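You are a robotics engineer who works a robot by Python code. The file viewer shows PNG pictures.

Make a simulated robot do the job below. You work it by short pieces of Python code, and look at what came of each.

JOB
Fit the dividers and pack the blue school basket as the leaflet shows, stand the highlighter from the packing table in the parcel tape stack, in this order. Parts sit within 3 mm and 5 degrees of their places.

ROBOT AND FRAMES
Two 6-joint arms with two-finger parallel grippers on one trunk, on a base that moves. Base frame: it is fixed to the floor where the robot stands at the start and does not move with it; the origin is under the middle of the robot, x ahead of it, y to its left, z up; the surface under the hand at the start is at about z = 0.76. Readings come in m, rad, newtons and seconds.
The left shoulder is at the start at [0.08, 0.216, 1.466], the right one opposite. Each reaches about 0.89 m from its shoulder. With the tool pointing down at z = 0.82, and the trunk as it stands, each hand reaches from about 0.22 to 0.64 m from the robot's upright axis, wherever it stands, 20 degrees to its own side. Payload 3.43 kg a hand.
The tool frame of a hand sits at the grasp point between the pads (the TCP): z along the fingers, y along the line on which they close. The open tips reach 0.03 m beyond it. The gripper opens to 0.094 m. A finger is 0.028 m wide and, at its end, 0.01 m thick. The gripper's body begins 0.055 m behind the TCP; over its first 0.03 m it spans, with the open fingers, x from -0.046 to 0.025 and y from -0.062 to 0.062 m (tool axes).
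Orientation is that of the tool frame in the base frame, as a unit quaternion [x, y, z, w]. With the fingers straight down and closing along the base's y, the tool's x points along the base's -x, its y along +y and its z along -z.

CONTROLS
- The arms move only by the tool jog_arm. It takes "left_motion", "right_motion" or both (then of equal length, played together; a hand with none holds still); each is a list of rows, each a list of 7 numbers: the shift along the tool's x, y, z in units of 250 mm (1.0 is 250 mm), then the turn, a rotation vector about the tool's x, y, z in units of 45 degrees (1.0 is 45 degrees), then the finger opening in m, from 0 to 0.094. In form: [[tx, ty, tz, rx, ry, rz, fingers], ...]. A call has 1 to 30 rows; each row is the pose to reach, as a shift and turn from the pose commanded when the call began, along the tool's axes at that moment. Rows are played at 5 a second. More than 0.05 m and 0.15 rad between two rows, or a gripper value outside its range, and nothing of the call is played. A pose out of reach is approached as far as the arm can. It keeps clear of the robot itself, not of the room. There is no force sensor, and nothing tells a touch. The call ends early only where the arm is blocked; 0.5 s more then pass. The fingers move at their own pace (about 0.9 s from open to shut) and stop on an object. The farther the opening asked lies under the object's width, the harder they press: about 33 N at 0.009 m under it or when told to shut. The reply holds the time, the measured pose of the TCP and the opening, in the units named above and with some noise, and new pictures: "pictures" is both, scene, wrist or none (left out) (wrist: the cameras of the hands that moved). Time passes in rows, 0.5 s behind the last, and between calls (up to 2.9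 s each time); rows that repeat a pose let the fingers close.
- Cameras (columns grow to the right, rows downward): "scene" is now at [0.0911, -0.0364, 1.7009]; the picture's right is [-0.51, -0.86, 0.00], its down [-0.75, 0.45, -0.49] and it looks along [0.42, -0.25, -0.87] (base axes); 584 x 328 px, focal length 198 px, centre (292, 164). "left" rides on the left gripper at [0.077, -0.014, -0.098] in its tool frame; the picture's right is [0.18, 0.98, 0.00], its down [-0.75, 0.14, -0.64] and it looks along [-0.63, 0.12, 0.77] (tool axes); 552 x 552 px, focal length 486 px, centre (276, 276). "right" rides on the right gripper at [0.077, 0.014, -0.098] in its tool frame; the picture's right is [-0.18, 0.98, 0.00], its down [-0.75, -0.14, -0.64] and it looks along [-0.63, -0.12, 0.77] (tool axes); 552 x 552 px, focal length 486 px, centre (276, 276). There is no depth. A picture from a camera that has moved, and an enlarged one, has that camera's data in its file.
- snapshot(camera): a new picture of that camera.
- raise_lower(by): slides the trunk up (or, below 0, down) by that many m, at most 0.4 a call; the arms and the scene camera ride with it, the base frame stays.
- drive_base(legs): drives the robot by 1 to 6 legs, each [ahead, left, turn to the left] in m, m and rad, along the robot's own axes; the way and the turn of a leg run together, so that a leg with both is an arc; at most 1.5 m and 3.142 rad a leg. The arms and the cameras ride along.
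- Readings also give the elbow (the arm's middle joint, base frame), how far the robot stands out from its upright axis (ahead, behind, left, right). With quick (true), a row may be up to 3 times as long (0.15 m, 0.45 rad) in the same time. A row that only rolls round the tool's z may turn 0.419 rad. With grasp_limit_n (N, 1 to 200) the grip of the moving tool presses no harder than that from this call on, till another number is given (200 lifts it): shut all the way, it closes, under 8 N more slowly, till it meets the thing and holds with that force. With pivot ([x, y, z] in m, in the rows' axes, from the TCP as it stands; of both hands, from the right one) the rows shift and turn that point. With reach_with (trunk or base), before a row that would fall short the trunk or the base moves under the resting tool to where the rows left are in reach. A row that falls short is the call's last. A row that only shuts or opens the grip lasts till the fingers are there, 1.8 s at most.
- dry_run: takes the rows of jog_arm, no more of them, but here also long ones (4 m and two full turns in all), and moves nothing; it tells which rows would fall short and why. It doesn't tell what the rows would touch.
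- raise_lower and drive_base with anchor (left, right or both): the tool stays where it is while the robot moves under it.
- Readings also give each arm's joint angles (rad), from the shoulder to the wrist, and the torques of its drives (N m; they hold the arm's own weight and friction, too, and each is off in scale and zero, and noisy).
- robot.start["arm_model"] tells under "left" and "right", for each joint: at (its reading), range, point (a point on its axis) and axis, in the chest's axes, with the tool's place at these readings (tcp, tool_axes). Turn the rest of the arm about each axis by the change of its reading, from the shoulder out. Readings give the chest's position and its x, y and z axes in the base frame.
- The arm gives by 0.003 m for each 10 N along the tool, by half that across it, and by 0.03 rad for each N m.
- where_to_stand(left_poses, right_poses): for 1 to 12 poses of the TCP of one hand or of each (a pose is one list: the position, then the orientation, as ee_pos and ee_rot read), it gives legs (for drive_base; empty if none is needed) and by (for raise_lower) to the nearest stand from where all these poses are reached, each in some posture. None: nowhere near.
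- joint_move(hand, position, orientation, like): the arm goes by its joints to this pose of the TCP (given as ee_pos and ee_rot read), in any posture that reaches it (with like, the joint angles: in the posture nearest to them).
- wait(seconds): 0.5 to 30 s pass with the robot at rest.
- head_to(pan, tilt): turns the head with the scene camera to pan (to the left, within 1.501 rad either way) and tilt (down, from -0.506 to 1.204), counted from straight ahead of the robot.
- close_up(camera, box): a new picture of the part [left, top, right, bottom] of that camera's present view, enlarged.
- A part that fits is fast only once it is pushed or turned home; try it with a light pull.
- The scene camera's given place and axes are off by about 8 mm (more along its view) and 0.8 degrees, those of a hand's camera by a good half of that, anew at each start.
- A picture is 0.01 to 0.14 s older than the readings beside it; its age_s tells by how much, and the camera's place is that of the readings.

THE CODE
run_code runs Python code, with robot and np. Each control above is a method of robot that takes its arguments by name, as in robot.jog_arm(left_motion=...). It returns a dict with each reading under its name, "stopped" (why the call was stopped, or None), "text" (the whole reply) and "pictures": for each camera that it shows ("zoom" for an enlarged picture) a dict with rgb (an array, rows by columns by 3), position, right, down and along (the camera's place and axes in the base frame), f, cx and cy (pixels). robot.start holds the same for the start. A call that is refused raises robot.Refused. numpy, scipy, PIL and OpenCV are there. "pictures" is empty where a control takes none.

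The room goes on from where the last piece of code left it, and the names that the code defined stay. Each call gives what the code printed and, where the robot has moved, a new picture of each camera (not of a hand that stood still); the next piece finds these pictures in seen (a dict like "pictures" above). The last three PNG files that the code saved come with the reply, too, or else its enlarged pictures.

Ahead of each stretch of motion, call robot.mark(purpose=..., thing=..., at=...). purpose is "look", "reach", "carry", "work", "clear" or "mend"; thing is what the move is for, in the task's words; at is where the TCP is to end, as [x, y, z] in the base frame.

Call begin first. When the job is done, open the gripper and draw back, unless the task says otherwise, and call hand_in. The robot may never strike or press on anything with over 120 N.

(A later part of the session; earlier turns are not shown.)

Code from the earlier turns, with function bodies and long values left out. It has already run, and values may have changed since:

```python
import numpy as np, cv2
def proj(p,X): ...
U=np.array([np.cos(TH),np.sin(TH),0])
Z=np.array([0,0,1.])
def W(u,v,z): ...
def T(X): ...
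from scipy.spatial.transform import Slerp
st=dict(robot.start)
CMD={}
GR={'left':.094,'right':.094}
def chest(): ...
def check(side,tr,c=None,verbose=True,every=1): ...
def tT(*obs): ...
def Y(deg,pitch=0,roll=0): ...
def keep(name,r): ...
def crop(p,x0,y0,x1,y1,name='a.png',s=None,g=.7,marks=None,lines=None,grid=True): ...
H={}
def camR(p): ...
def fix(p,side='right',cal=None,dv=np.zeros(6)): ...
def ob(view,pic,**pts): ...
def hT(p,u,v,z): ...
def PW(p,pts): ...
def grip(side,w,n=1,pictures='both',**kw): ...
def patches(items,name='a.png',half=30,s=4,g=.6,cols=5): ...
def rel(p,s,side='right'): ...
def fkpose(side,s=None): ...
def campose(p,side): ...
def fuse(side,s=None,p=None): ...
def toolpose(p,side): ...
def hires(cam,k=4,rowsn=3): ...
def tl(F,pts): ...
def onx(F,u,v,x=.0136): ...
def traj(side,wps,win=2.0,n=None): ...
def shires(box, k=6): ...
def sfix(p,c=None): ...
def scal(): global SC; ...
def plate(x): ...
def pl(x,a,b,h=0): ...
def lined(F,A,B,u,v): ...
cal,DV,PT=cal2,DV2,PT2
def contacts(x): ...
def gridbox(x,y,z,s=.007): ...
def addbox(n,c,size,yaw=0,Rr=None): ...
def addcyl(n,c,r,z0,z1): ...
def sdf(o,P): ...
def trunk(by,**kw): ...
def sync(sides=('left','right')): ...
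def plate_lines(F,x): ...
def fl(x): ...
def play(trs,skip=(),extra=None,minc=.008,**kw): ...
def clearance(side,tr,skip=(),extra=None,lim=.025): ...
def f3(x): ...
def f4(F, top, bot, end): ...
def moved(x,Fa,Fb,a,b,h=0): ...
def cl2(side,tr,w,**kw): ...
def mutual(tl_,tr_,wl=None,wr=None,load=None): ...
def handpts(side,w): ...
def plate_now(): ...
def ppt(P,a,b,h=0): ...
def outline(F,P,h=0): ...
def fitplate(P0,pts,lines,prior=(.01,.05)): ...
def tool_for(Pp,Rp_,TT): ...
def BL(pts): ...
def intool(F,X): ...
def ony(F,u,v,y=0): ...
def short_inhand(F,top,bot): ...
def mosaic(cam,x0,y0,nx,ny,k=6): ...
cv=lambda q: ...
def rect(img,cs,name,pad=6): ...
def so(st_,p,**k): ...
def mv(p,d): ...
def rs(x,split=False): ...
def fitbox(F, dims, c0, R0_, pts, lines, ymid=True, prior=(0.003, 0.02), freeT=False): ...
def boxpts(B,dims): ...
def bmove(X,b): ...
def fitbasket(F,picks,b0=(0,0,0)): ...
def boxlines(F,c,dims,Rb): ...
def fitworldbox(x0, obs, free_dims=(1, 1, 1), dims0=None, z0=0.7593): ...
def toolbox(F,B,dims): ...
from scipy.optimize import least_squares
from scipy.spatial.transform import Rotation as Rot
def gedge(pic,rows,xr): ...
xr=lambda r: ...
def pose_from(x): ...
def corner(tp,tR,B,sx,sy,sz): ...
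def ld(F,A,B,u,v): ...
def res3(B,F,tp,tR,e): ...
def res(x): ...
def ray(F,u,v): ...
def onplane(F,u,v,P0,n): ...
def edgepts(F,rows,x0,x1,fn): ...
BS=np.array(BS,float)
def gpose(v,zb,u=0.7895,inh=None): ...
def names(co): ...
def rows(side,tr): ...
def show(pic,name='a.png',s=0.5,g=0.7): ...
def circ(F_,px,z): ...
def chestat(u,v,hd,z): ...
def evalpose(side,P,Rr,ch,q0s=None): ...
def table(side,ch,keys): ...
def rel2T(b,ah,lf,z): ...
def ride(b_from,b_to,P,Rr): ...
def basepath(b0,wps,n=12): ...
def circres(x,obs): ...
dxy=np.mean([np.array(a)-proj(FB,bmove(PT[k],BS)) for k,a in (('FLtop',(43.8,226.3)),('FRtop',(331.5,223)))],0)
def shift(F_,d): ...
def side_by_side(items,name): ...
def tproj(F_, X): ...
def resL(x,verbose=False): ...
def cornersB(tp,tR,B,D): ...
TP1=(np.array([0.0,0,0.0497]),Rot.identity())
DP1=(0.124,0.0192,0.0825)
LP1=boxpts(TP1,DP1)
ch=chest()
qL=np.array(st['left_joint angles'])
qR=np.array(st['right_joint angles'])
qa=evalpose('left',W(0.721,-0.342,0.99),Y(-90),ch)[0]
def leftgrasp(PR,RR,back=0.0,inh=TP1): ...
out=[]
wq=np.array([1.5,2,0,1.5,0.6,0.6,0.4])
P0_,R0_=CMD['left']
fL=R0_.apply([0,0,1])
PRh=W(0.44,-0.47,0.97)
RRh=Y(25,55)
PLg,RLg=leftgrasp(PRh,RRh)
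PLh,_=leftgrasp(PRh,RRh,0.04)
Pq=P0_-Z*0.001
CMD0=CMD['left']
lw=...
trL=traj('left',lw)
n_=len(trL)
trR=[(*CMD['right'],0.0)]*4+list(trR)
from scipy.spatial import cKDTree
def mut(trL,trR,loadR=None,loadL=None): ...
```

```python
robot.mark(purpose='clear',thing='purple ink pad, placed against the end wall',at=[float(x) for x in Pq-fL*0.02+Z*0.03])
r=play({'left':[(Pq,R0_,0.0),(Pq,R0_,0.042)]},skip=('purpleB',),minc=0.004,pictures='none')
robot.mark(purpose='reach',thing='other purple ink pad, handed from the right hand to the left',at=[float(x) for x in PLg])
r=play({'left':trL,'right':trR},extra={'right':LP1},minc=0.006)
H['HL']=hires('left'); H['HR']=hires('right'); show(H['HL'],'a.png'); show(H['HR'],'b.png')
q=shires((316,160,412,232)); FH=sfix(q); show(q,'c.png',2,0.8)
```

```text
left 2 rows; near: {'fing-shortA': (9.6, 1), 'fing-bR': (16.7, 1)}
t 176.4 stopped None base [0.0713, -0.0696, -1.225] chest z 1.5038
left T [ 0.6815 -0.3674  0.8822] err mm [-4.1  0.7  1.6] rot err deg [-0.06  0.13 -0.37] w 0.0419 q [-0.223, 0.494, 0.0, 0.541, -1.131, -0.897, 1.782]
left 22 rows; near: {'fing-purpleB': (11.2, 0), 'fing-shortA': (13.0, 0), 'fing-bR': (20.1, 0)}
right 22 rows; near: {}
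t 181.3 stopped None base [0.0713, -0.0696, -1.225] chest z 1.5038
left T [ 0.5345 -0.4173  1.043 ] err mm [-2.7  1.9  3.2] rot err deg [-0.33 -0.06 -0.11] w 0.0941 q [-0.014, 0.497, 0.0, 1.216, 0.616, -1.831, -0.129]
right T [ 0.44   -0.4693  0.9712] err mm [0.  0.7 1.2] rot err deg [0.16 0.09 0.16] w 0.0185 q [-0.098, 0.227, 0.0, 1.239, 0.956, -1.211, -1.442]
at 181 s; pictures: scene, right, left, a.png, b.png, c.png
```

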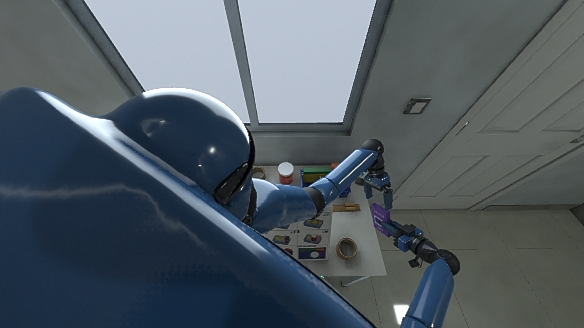

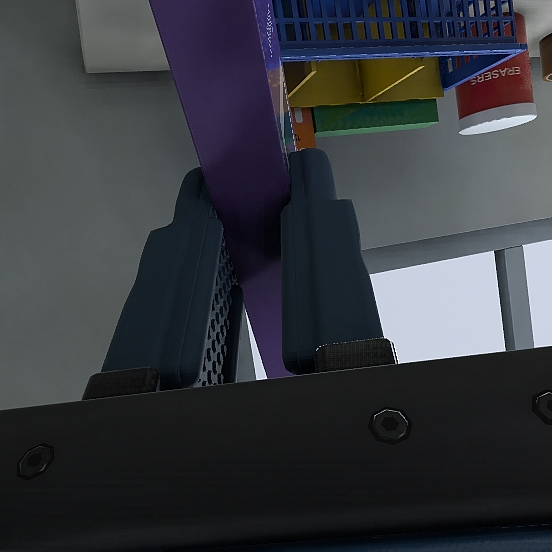

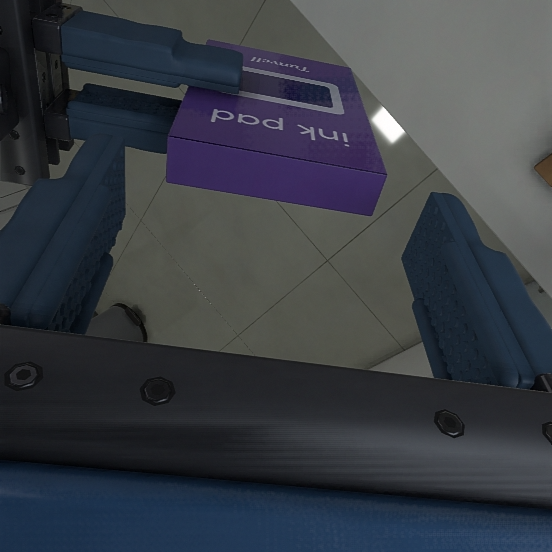

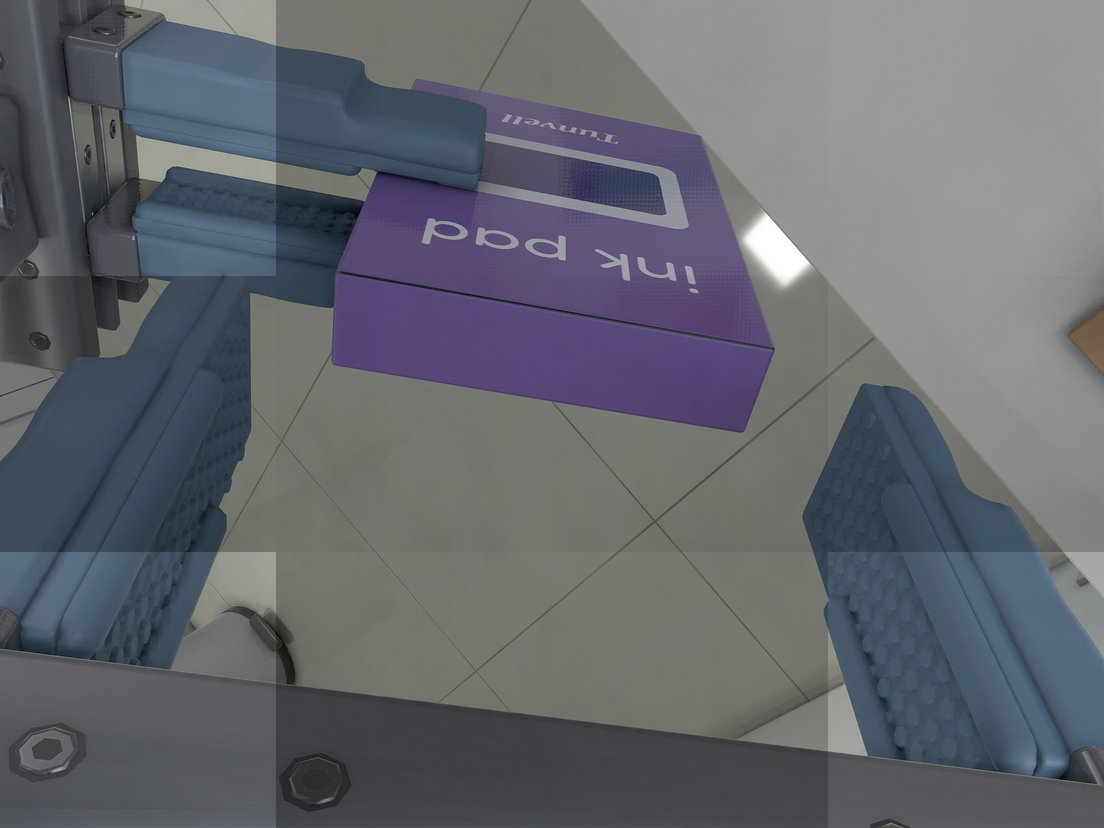

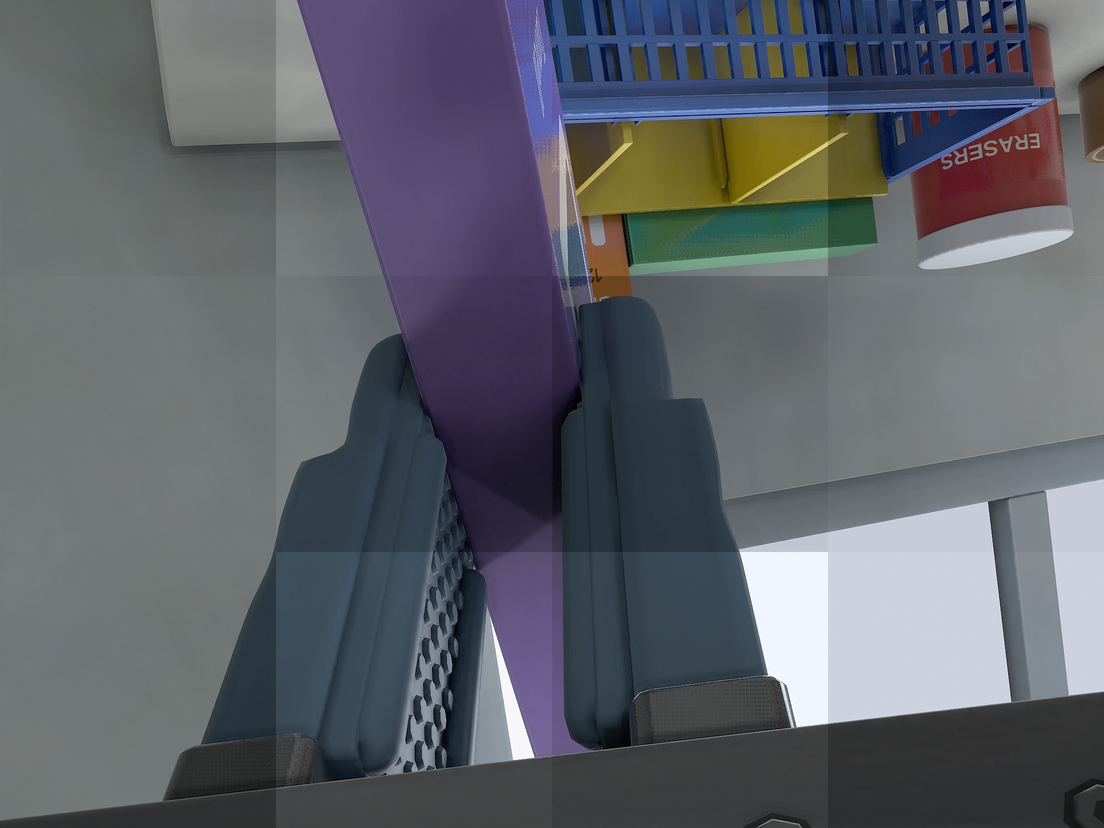

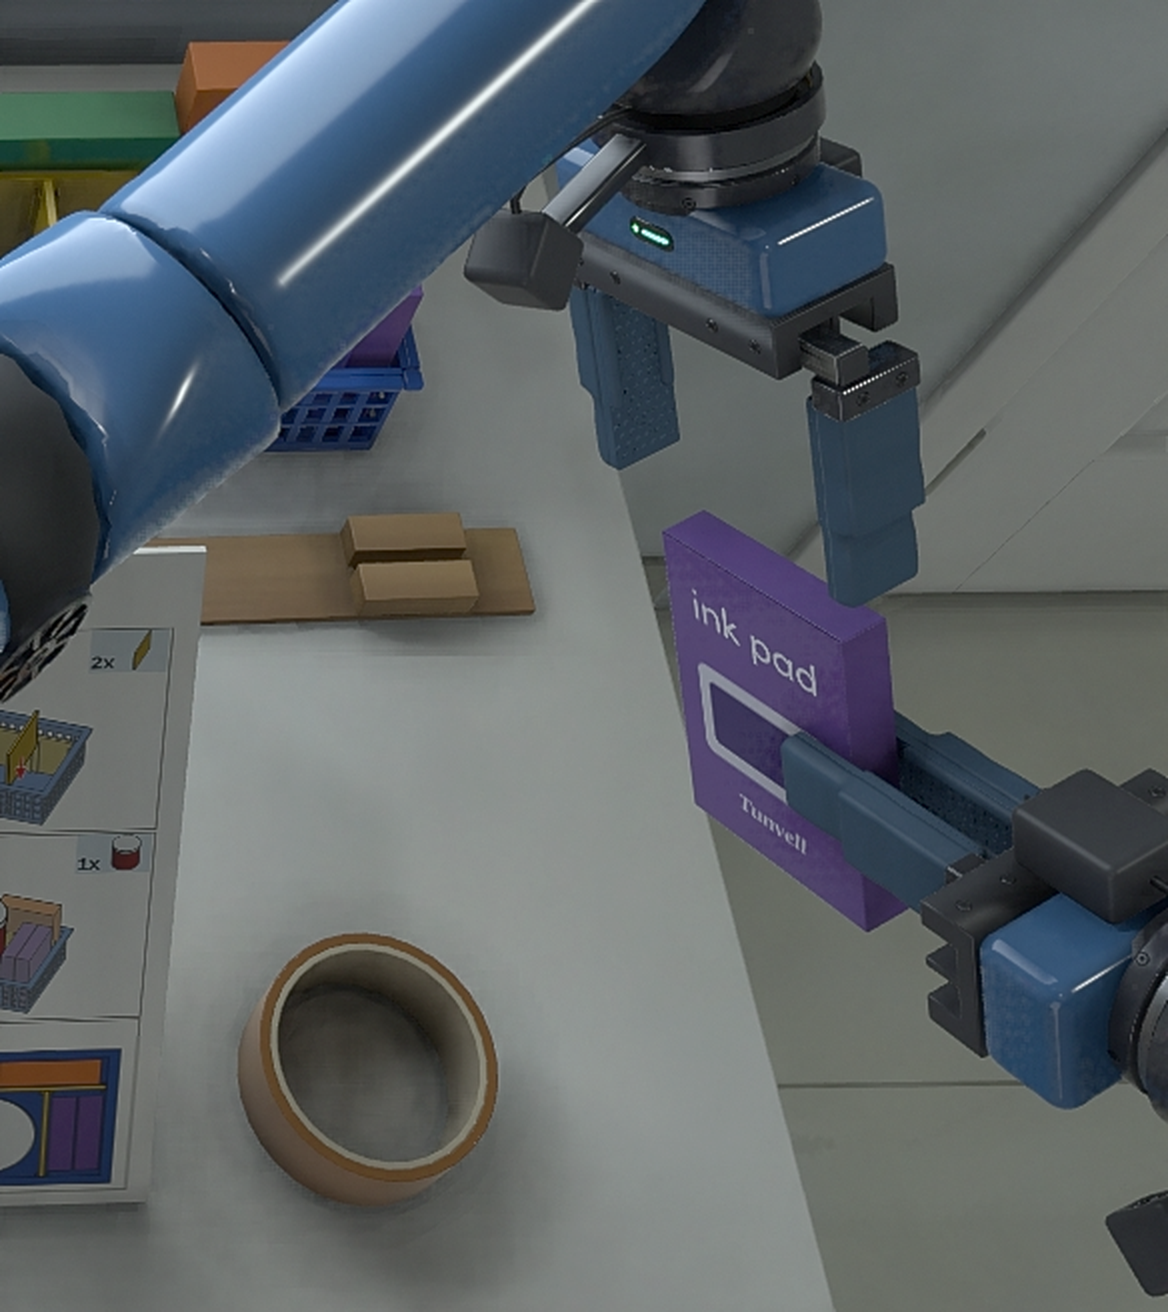

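```python
FHL=fix(H['HL'],'left')
patches([(FHL,x,y) for x,y in [(676,544),(1549,697),(664,727),(1487,866),(833,159),(1403,270)]],'a.png',half=25,s=6,cols=3) if False else None
tpl,tRl=H['HL']['fused']; tpr,tRr=H['HR']['fused']
# box frame in left tool: x thickness, y width, z length
OB={(1,-1,-1):(676,544),(1,1,-1):(1549,697),(-1,-1,-1):(664,727),(-1,1,-1):(1487,866),(1,-1,1):(833,159),(1,1,1):(1403,270)}
def resB(x,F_,OB,usew=True):
    D=x[6:9]; Rb=Rot.from_rotvec(x[3:6]); out=[]
    for k,px in OB.items(): out+=list((tproj(F_,x[:3]+Rb.apply(np.array(k)*D/2))-px)/2)
    out+=[(D[0]-0.0192)/0.0005,(D[1]-0.082)/0.002,(D[2]-0.124)/0.002]
    if usew:
        cw=tpl+tRl.apply(x[:3]); out+=[tRr.inv().apply(cw-tpr)[1]/0.0015]
    return np.array(out)
s_=least_squares(resB,[-0.005,0,0.12,0,0,0,0.0192,0.082,0.124],args=(FHL,OB),x_scale=0.001)
x=s_.x; print(x[:3].round(4),np.degrees(x[3:6]).round(2),x[6:].round(4),s_.fun.round(1))
cw=tpl+tRl.apply(x[:3]); print('in right',tRr.inv().apply(cw-tpr).round(4))
print('top z in left',x[2]-x[8]/2)
XB=x.copy()
```

```text
[-0.0065  0.0019  0.1219] [-0.41  0.42 -0.23] [0.019  0.0814 0.1246] [-0.9 -0.4  0.1  0.2  0.9  0.9 -0.1 -0.7  0.1 -0.8  0.   0.8 -0.5 -0.3
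  0.3 -0.2]
in right [ 0.0013 -0.0003  0.0482]
top z in left 0.05960515637545181
at 181 s; pictures: none, as the robot has not moved
```

```python
def onx_(F_,u,v,x):
    X=onplane(F_,u,v,F_['tp']+F_['tq'].apply([x,0,0]),F_['tq'].apply([1,0,0])); return F_['tq'].inv().apply(X-F_['tp'])
FLA=fix(H['LA'],'left')
crop(FLA,420,560,820,1000,'a.png',s=2.5)
for px in [(520,776),(600,772),(610,700),(640,630),(690,590)]:
    for xx in (0.0135,0.0115):
        X=onx_(FLA,*px,xx); print(px,xx,'thick %.4f z %.4f'%(-X[1]-0.0501/2,X[2]))
```

```text
(520, 776) 0.0135 thick 0.0144 z 0.0007
(520, 776) 0.0115 thick 0.0151 z 0.0038
(600, 772) 0.0135 thick 0.0099 z 0.0027
(600, 772) 0.0115 thick 0.0104 z 0.0058
(610, 700) 0.0135 thick 0.0110 z 0.0117
(610, 700) 0.0115 thick 0.0116 z 0.0151
(640, 630) 0.0135 thick 0.0108 z 0.0220
(640, 630) 0.0115 thick 0.0114 z 0.0257
(690, 590) 0.0135 thick 0.0085 z 0.0293
(690, 590) 0.0115 thick 0.0090 z 0.0333
at 181 s; pictures: a.png
```

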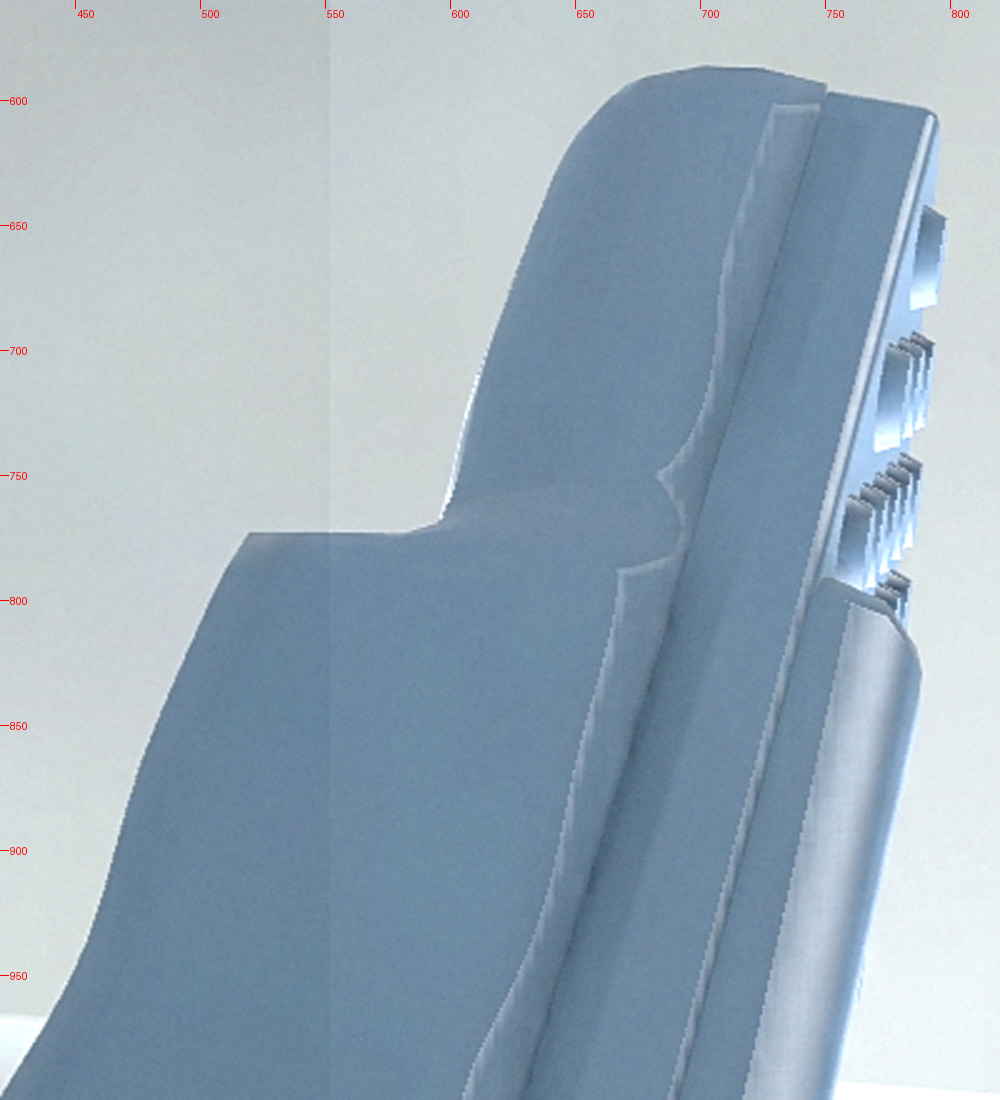

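```python
P0_,R0_=CMD['left']
Rf=Rot.from_rotvec(XB[3:6]); want=np.array([-0.005,0,0.018+XB[8]/2])
dt=XB[:3]-Rf.apply(want); print(dt.round(4))
P1_=P0_+R0_.apply(dt); R1_=R0_*Rf
trL=traj('left',[(P1_-R1_.apply([0,0,0.018]),R1_,0.094,0.012),(P1_,R1_,0.094,0.008)],win=1.0)
r=play({'left':trL},pictures='none')
H['HL2']=hires('left'); FH2=fix(H['HL2'],'left'); tpl,tRl=H['HL2']['fused']
pred={k:tproj(FH2,want+np.array(k)*XB[6:9]/2) for k in OB}; print({k:v.round(0) for k,v in pred.items()})
crop(FH2,0,0,2208,1400,'a.png',s=0.6,marks=[tuple(v) for v in pred.values()])
```

```text
[-0.0021  0.0013  0.0416]
left 6 rows; near: {}
t 183.6 stopped None base [0.0713, -0.0696, -1.225] chest z 1.5038
left T [ 0.5139 -0.4298  1.0087] err mm [-3.5  0.9  3.7] rot err deg [-0.41  0.36  0.19] w 0.0941 q [-0.061, 0.492, 0.0, 1.119, 0.602, -1.724, -0.145]
{(1, -1, -1): array([557., 758.]), (1, 1, -1): array([1634.,  932.]), (-1, -1, -1): array([555., 968.]), (-1, 1, -1): array([1552., 1117.]), (1, -1, 1): array([778., 236.]), (1, 1, 1): array([1426.,  364.])}
at 184 s; pictures: scene, left, a.png
```

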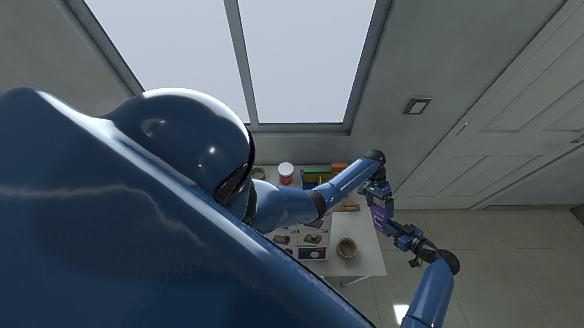

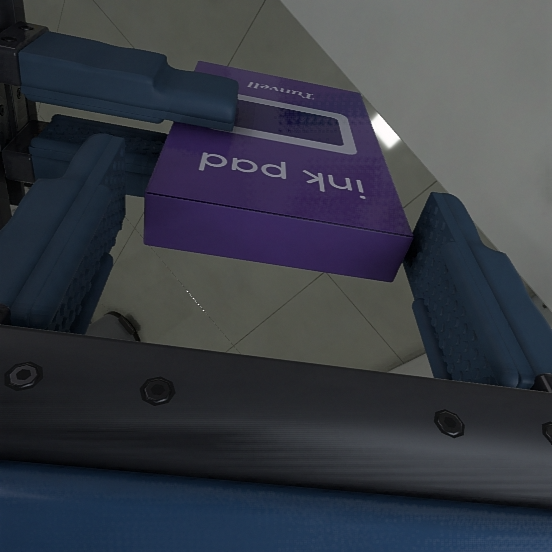

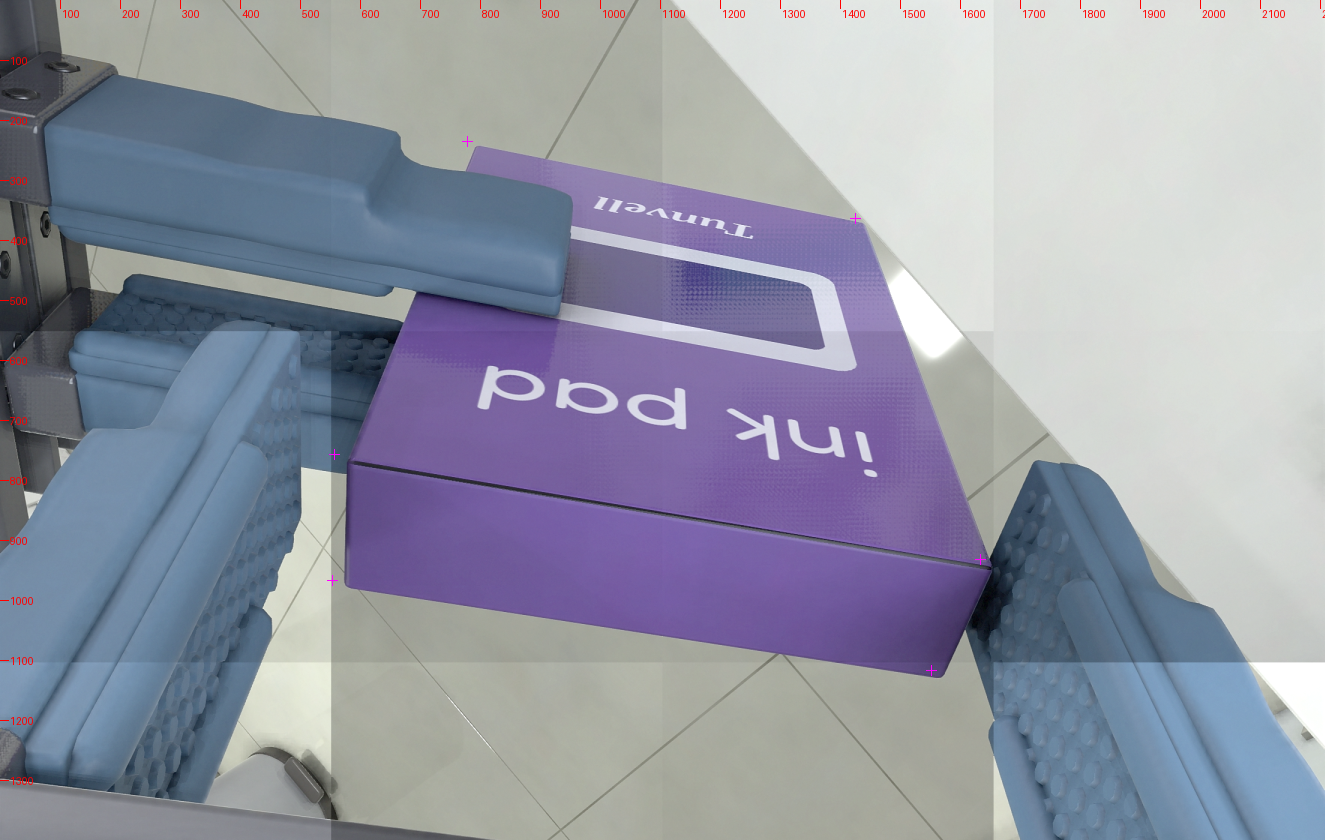

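```python
P0_,R0_=CMD['left']
P1_=P0_+R0_.apply([-0.0006,0.0014,0.0003])
r=play({'left':[(P1_,R0_,0.094),(P1_,R0_,0.0)]},grasp_limit_n=30,pictures='none')
H['HL3']=hires('left'); FH3=fix(H['HL3'],'left')
crop(FH3,0,0,2208,1400,'a.png',s=0.6,marks=[tuple(v) for v in pred.values()])
print(st['left_width'],st['right_width'])
```

```text
left 2 rows; near: {}
t 184.8 stopped None base [0.0713, -0.0696, -1.225] chest z 1.5038
left T [ 0.5153 -0.43    1.0054] err mm [-3.2  0.8  1.5] rot err deg [-0.26  0.14  0.08] w 0.0812 q [-0.061, 0.497, 0.0, 1.107, 0.6, -1.721, -0.148]
0.0812 0.0185
at 185 s; pictures: scene, left, a.png
```

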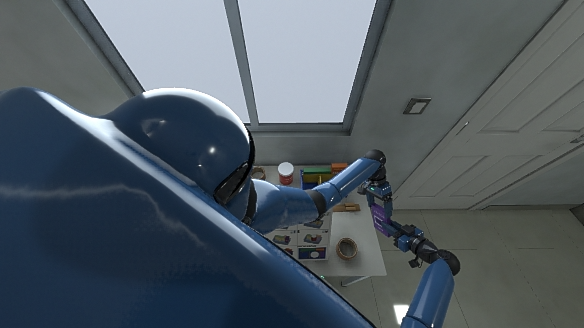

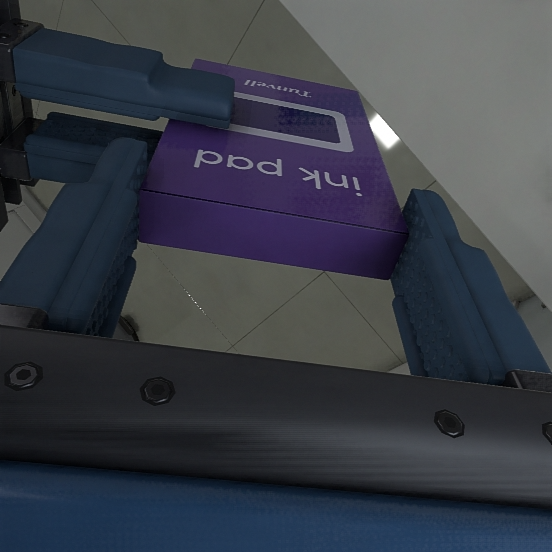

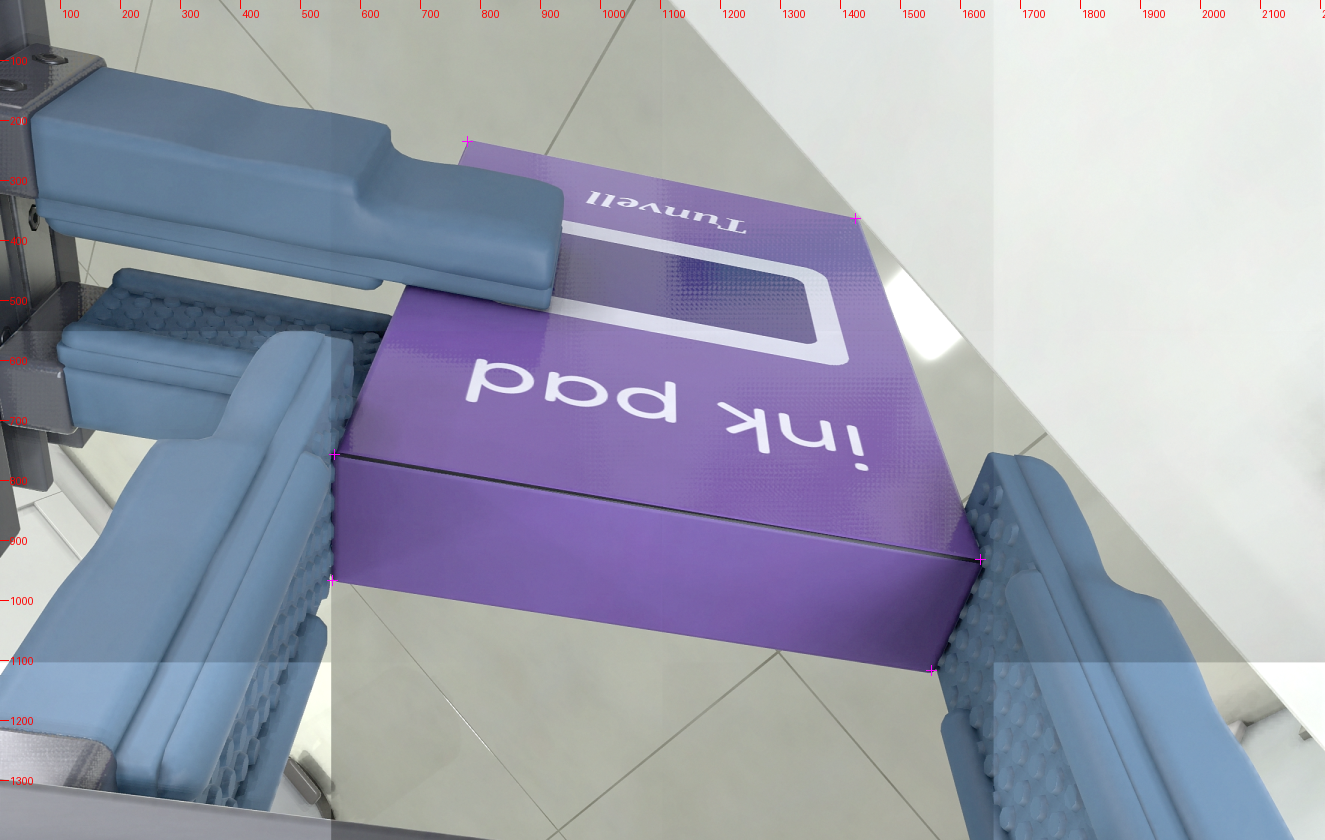

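```python
DA=(0.019,0.0814,0.1246); TA=(np.array([-0.005,0,0.018+0.0623]),Rot.identity()); LA_=boxpts(TA,DA)
PA=T(bmove(W(0.7230,-0.3505,0),BS))
RA=Y(-90.26)
Pa_,Ra_=tool_for(W(PA[0],PA[1],0.7618+0.0623),RA,TA); print(T(Pa_))
HA=Pa_+Z*0.136+W(0.003,-0.0008,-0.002)
PR0,RR0=CMD['right']; fR=RR0.apply([0,0,1])
robot.mark(purpose='clear',thing='purple ink pad, handed to the left hand',at=[float(x) for x in PR0-fR*0.05])
r=play({'right':[(PR0,RR0,0.05)]},pictures='none')
PL0,RL0=CMD['left']
trL=traj('left',[(W(0.60,-0.39,1.055),Y(-78,0)*Rot.from_rotvec([0,0,0]) if False else Slerp([0,1],Rot.concatenate([RL0,Ra_]))(0.55),0.0,0.028,0.1),(HA+Z*0.012-U*0.012,Ra_,0.0,0.028,0.1),(HA,Ra_,0.0,0.01)])
trL=[(PL0,RL0,0.0)]*3+list(trL); n_=len(trL)
PRr=W(0.28,-0.56,1.04); RRr=Y(5,45)
trR=traj('right',[(PR0-fR*0.045,RR0,0.05,0.016),(PRr,RRr,0.05,0.025,0.1)])
trR=list(trR)+[trR[-1]]*(n_-len(trR)); print(n_,len(trR))
print(mut(trL,trR,None,LA_))
robot.mark(purpose='carry',thing='purple ink pad into the right-hand compartment, beside the first',at=[float(x) for x in Pa_])
play({'left':trL,'right':trR},extra={'left':LA_},dry=True)
```

```text
[ 0.7213 -0.3416  0.9044]
right 1 rows; near: {}
t 185.8 stopped None base [0.0713, -0.0696, -1.225] chest z 1.5038
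right T [ 0.4404 -0.4695  0.9713] err mm [0.4 0.5 1.3] rot err deg [ 0.11 -0.04 -0.15] w 0.0494 q [-0.098, 0.229, 0.0, 1.237, 0.958, -1.211, -1.443]
16 16
[ 13.  13.  19.  40.  70. 112. 156. 202. 253. 301. 338. 358. 375. 386.
 389. 391.]
left 16 rows; near: {'load-purpleB': (10.1, 15), 'load-orange': (11.1, 15)}
right 16 rows; near: {}
16 rows; DRY: every row is in reach
left rows 16 ik err 0.0 mm, joint margin 0.11, arm axis-leaflet 0.166 qmin [-0.06  0.51  0.    1.08 -0.   -1.9  -0.84] qmax [ 0.13  0.63  0.    1.25  0.59 -1.71 -0.16]
right rows 16 ik err 0.0 mm, joint margin 0.50, arm axis-leaflet 0.322 qmin [-0.09  0.03  0.    1.25  0.73 -1.5  -1.45] qmax [ 0.26  0.22  0.    1.78  0.96 -1.22 -1.14]
at 186 s; pictures: scene, right
```

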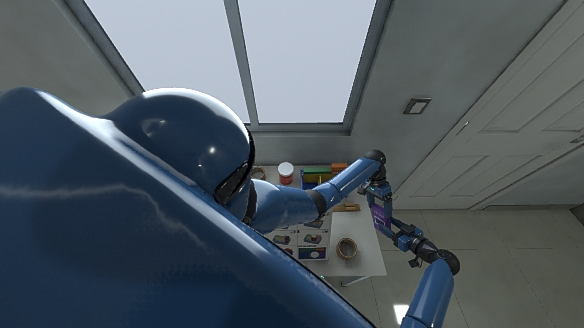

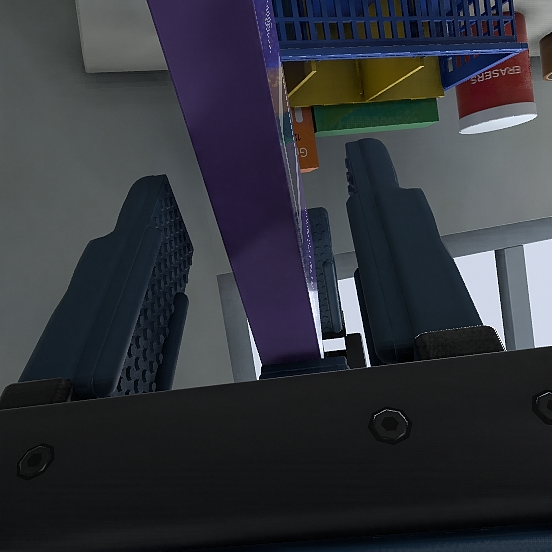

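```python
r=play({'left':trL,'right':trR},extra={'left':LA_})
H['LI']=hires('left'); FLI=fix(H['LI'],'left'); tp,tR=H['LI']['fused']
CA=cornersB(tp,tR,TA,DA)
for k,X in CA.items(): print(k,T(X).round(4))
CBw={k:W(0.7208+k[0]*0.0407,-0.368+k[1]*0.0095,0.8864) for k in [(1,1),(-1,1),(1,-1),(-1,-1)]}
crop(FLI,0,0,2208,1400,'a.png',s=0.6,marks=[tuple(proj(FLI,X)) for X in list(CA.values())+list(CBw.values())+[W(0.7764,-0.2932,0.9025),bmove(PT['FRtop'],BS)]])
q=shires((310,136,376,204)); FB3=sfix(q); F3s=shift(FB3,dxy)
crop(F3s,0,0,400,420,'b.png',s=3,marks=[tuple(proj(F3s,X)) for X in list(CA.values())+list(CBw.values())]+[tuple(proj(F3s,bmove(PT['FRtop'],BS)))])
```

```text
left 16 rows; near: {'load-purpleB': (10.1, 15), 'load-orange': (11.1, 15)}
right 16 rows; near: {}
t 189.3 stopped None base [0.0713, -0.0696, -1.225] chest z 1.5038
left T [ 0.7205 -0.3409  1.0422] err mm [-3.8  1.5  3.8] rot err deg [-0.23 -0.12 -0.23] w 0.0798 q [0.126, 0.621, 0.0, 1.121, 0.002, -1.737, -0.84]
right T [ 0.279  -0.5615  1.0409] err mm [-1.  -1.5  0.9] rot err deg [ 0.23  0.05 -0.05] w 0.0494 q [0.262, 0.038, 0.0, 1.787, 0.726, -1.513, -1.136]
(1, 1, 1) [ 0.7617 -0.3378  0.8996]
(1, 1, -1) [ 0.7615 -0.3373  1.0242]
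(1, -1, 1) [ 0.6803 -0.3371  0.8995]
(1, -1, -1) [ 0.6801 -0.3366  1.0241]
(-1, 1, 1) [ 0.7615 -0.3568  0.8997]
(-1, 1, -1) [ 0.7613 -0.3563  1.0243]
(-1, -1, 1) [ 0.6801 -0.3561  0.8995]
(-1, -1, -1) [ 0.6799 -0.3556  1.0241]
at 189 s; pictures: scene, right, left, a.png, b.png
```

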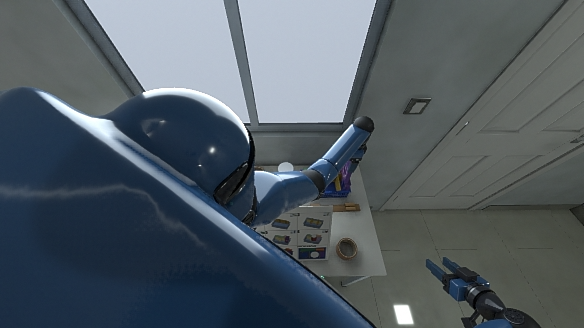

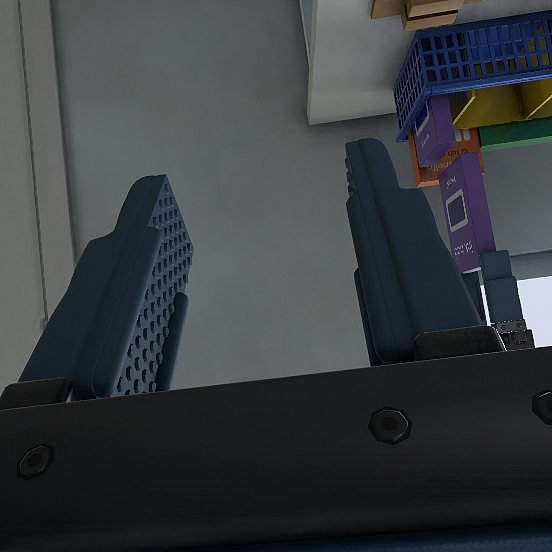

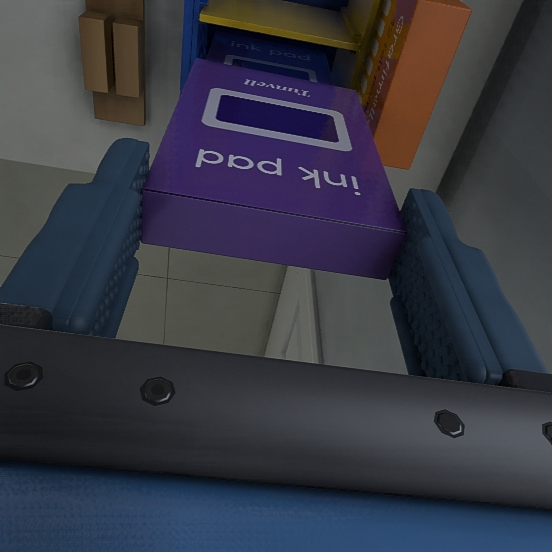

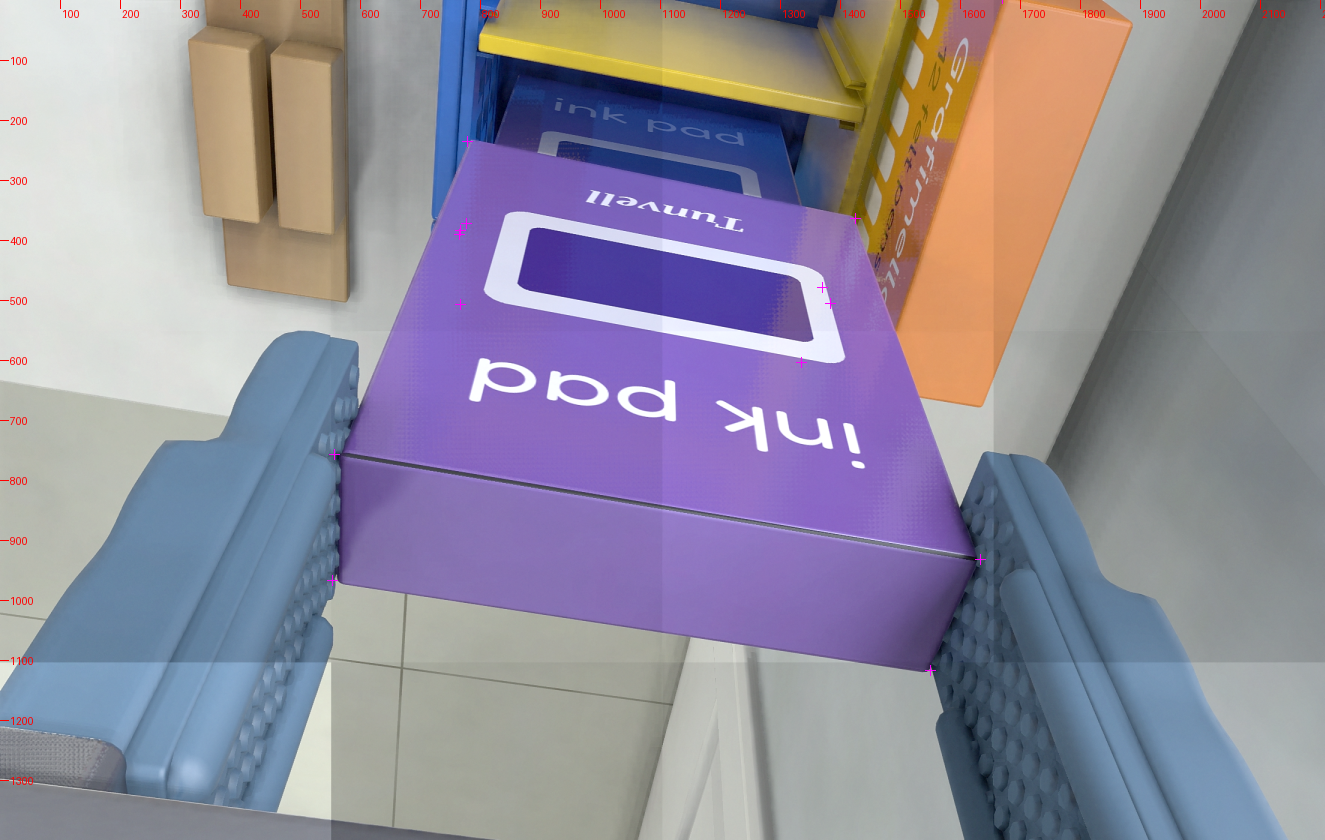

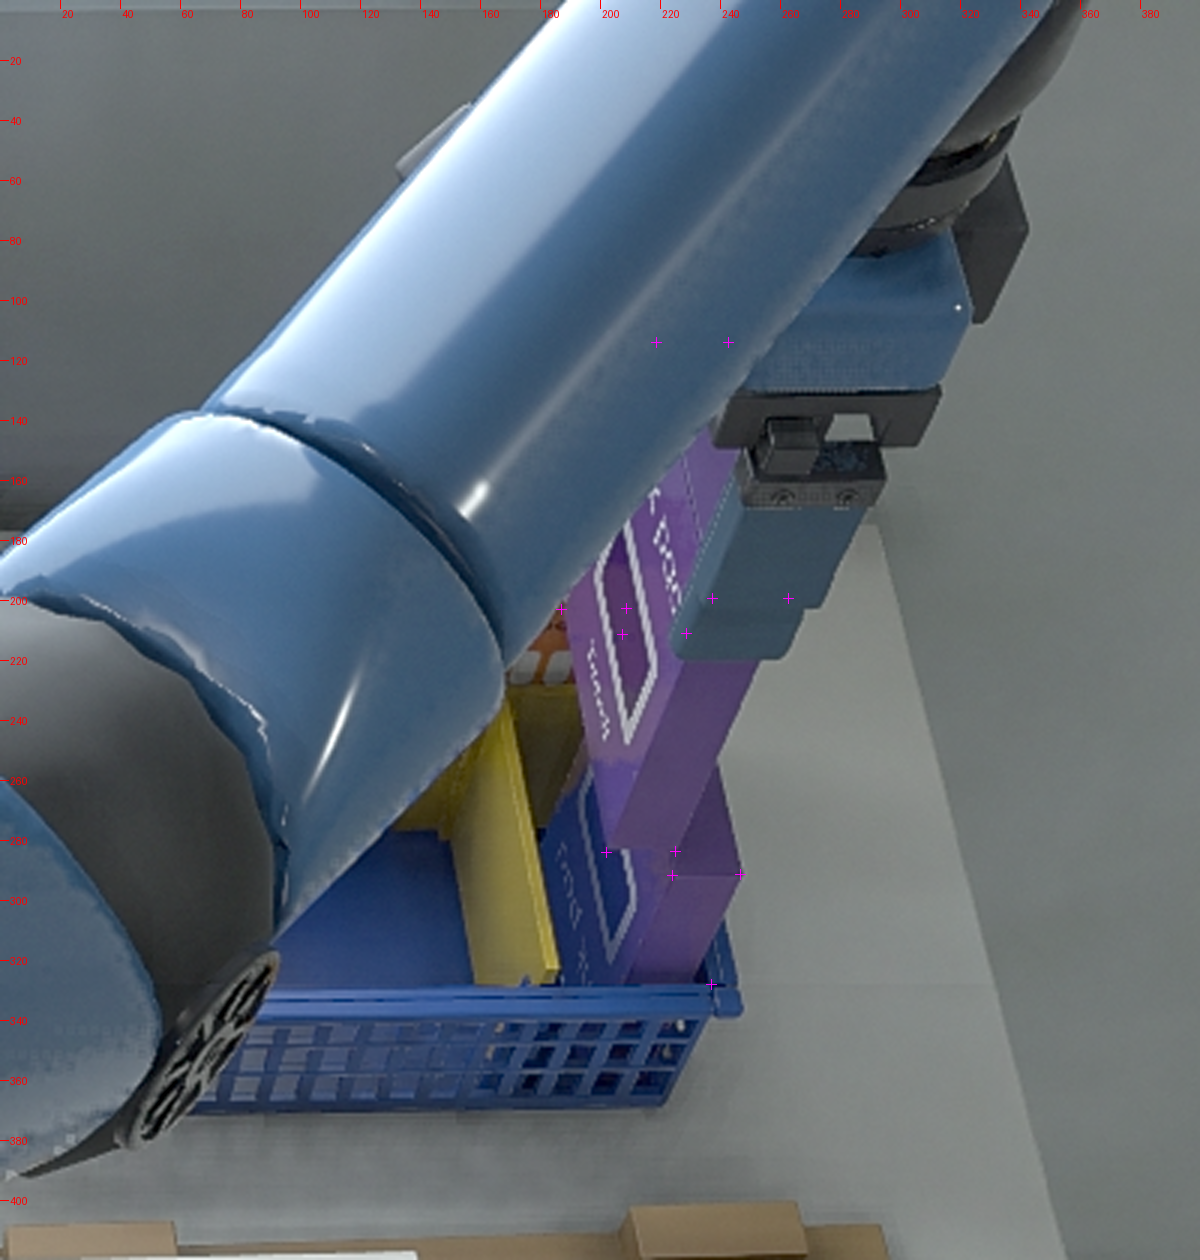

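```python
H['RI']=hires('right'); FRI=fix(H['RI'],'right')
crop(FRI,1550,150,2100,1150,'a.png',s=1.4,marks=[tuple(proj(FRI,X)) for X in list(CA.values())+list(CBw.values())])
crop(FRI,1650,540,1960,760,'b.png',s=4.5,marks=[tuple(proj(FRI,X)) for X in list(CA.values())+list(CBw.values())])
for k in [(1,-1,1),(-1,-1,1),(-1,1,1)]: print(k,proj(FRI,CA[k]).round(1))
for k in CBw: print(k,proj(FRI,CBw[k]).round(1))
```

```text
(1, -1, 1) [1906.9  595.1]
(-1, -1, 1) [1836.9  605.5]
(-1, 1, 1) [1749.1  696.5]
(1, 1) [1736.7  656.4]
(-1, 1) [1819.7  560.4]
(1, -1) [1676.1  665.3]
(-1, -1) [1749.7  570.7]
at 189 s; pictures: a.png, b.png
```

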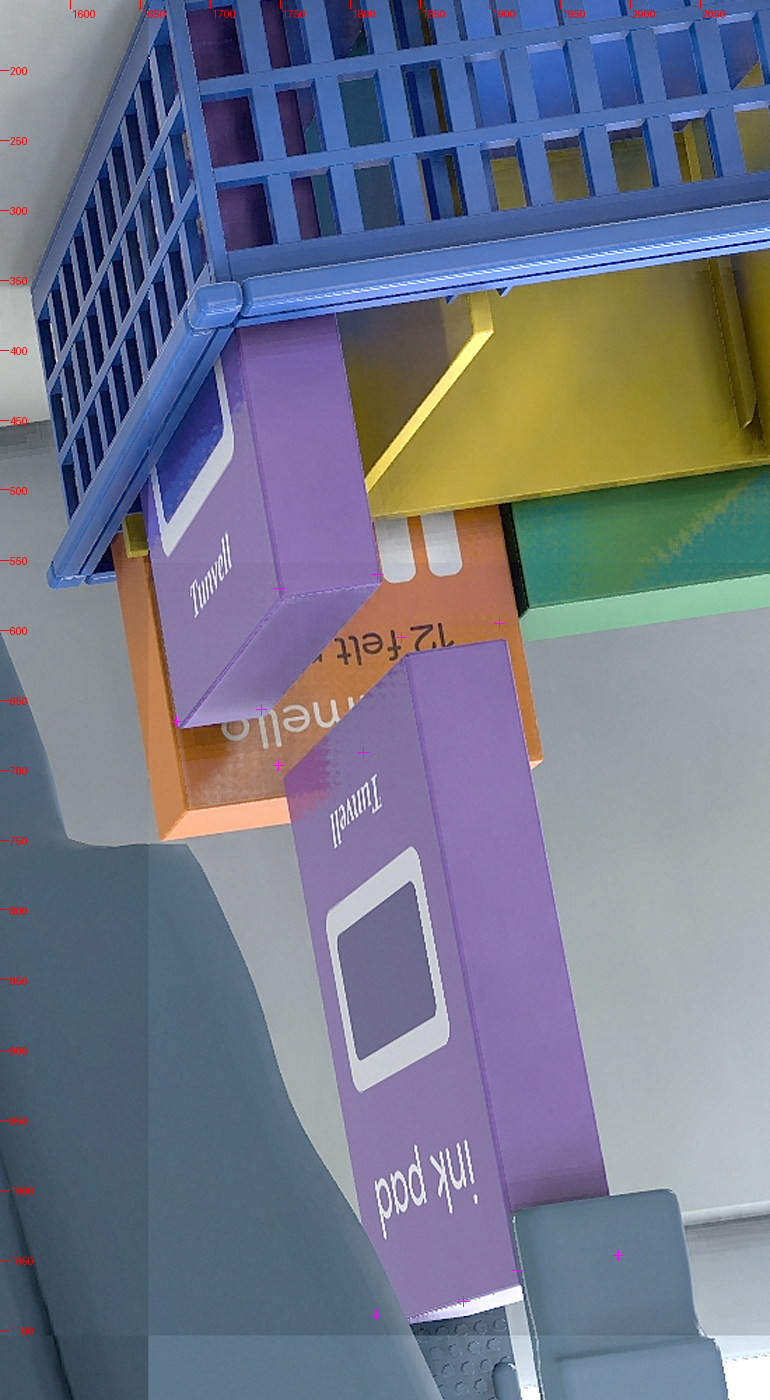

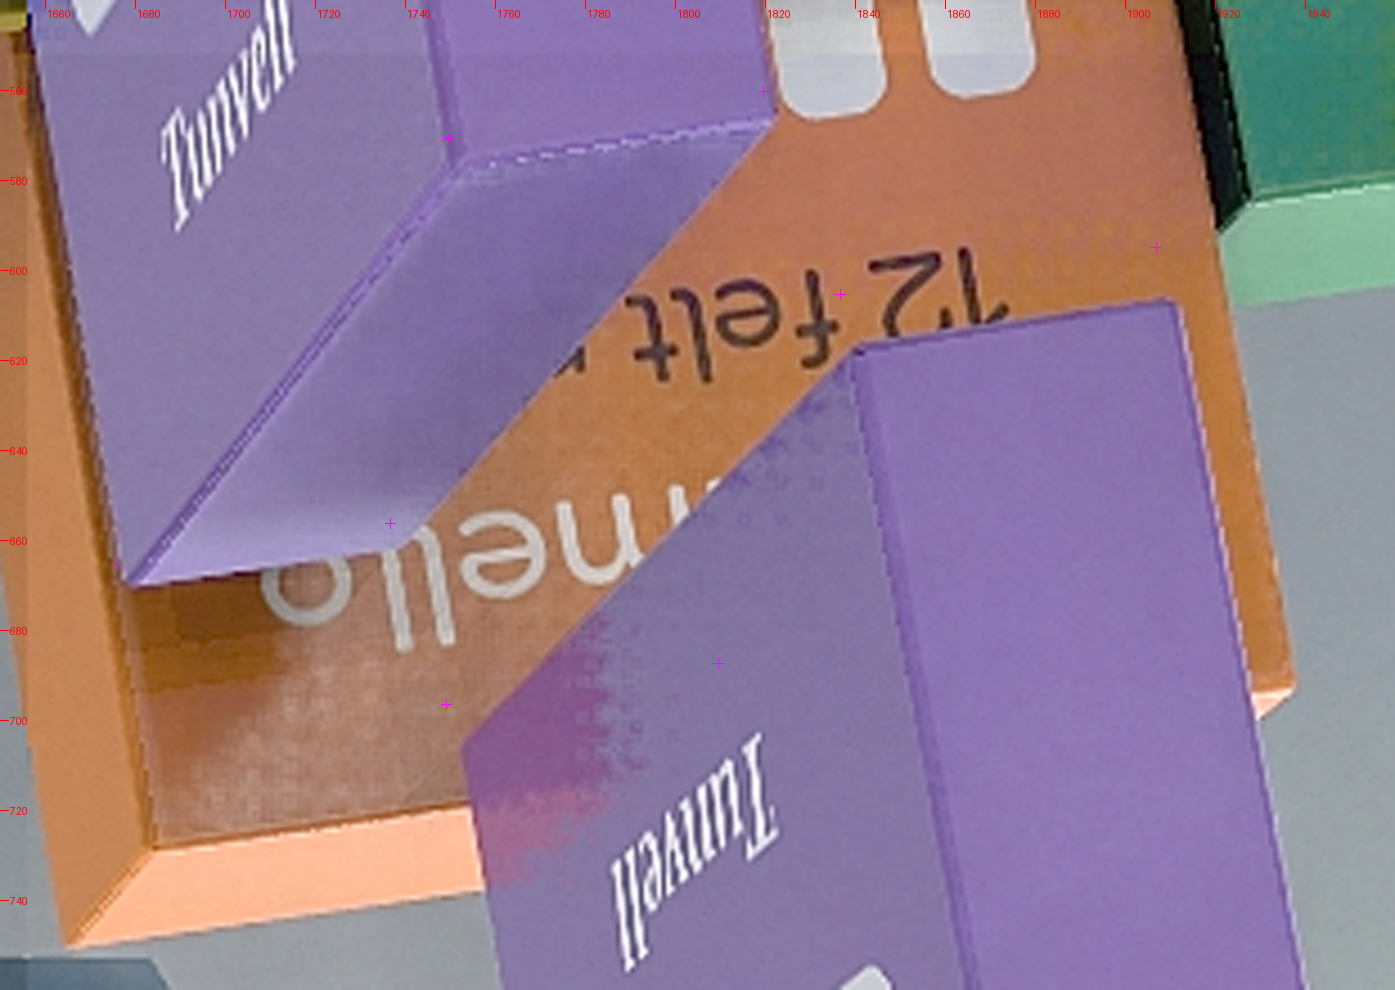

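```python
print('a',tT((FRI,1840,617.5),(F3s,226,283)),tT((FRI,1911,606.5),(F3s,204,282.5)))
print('b',tT((FRI,1822,566.5),(F3s,224,292)),tT((FRI,1751,576),(F3s,247,291.5)))
def onu(F_,a,b,u_): return T(onplane(F_,a,b,W(u_,0,0),U)).round(4)
print('at u=.68: a',onu(FRI,1840,617.5,0.6805),onu(FRI,1911,606.5,0.6805),'b',onu(FRI,1822,566.5,0.680),onu(FRI,1751,576,0.680))
print('at u=.762: a',onu(FRI,1752.5,705,0.7618),'b',onu(FRI,1738,661.5,0.7613),onu(FRI,1678,670,0.7613))
print('divider',onu(FRI,1888,388,0.6745),onu(FRI,1902,386,0.6745),'FR',onu(FRI,1722,381,0.6733))
print('left cam: short divider top',hT(FLI,798,82,0.8415),hT(FLI,1436,205,0.8415),' b bottom',hT(FLI,862,125,0.7618),hT(FLI,1300,208,0.7618))
```

```text
[ 0.6789 -0.356   0.9031] [[0.7, -0.7], [0.2, -0.2]]
[ 0.6792 -0.3373  0.9033] [[-1.0, 0.9], [-0.3, 0.3]]
a [ 0.6789 -0.356   0.9031] [ 0.6792 -0.3373  0.9033]
[ 0.6792 -0.3581  0.8882] [[1.5, -1.4], [0.5, -0.4]]
[ 0.6793 -0.3774  0.888 ] [[0.9, -0.9], [0.3, -0.2]]
b [ 0.6792 -0.3581  0.8882] [ 0.6793 -0.3774  0.888 ]
at u=.68: a [ 0.6805 -0.3557  0.9028] [ 0.6805 -0.3365  0.9027] b [ 0.68   -0.3582  0.8882] [ 0.68   -0.3774  0.8879]
at u=.762: a [ 0.7618 -0.3561  0.9024] b [ 0.7613 -0.3584  0.8881] [ 0.7613 -0.3772  0.888 ]
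divider [ 0.6745 -0.3345  0.8436] [ 0.6745 -0.3308  0.8436] FR [ 0.6733 -0.3784  0.8352]
left cam: short divider top [ 0.6755 -0.3338  0.8415] [ 0.7696 -0.3335  0.8415]  b bottom [ 0.6796 -0.3582  0.7618] [ 0.7615 -0.3578  0.7618]
at 189 s; pictures: none, as the robot has not moved
```

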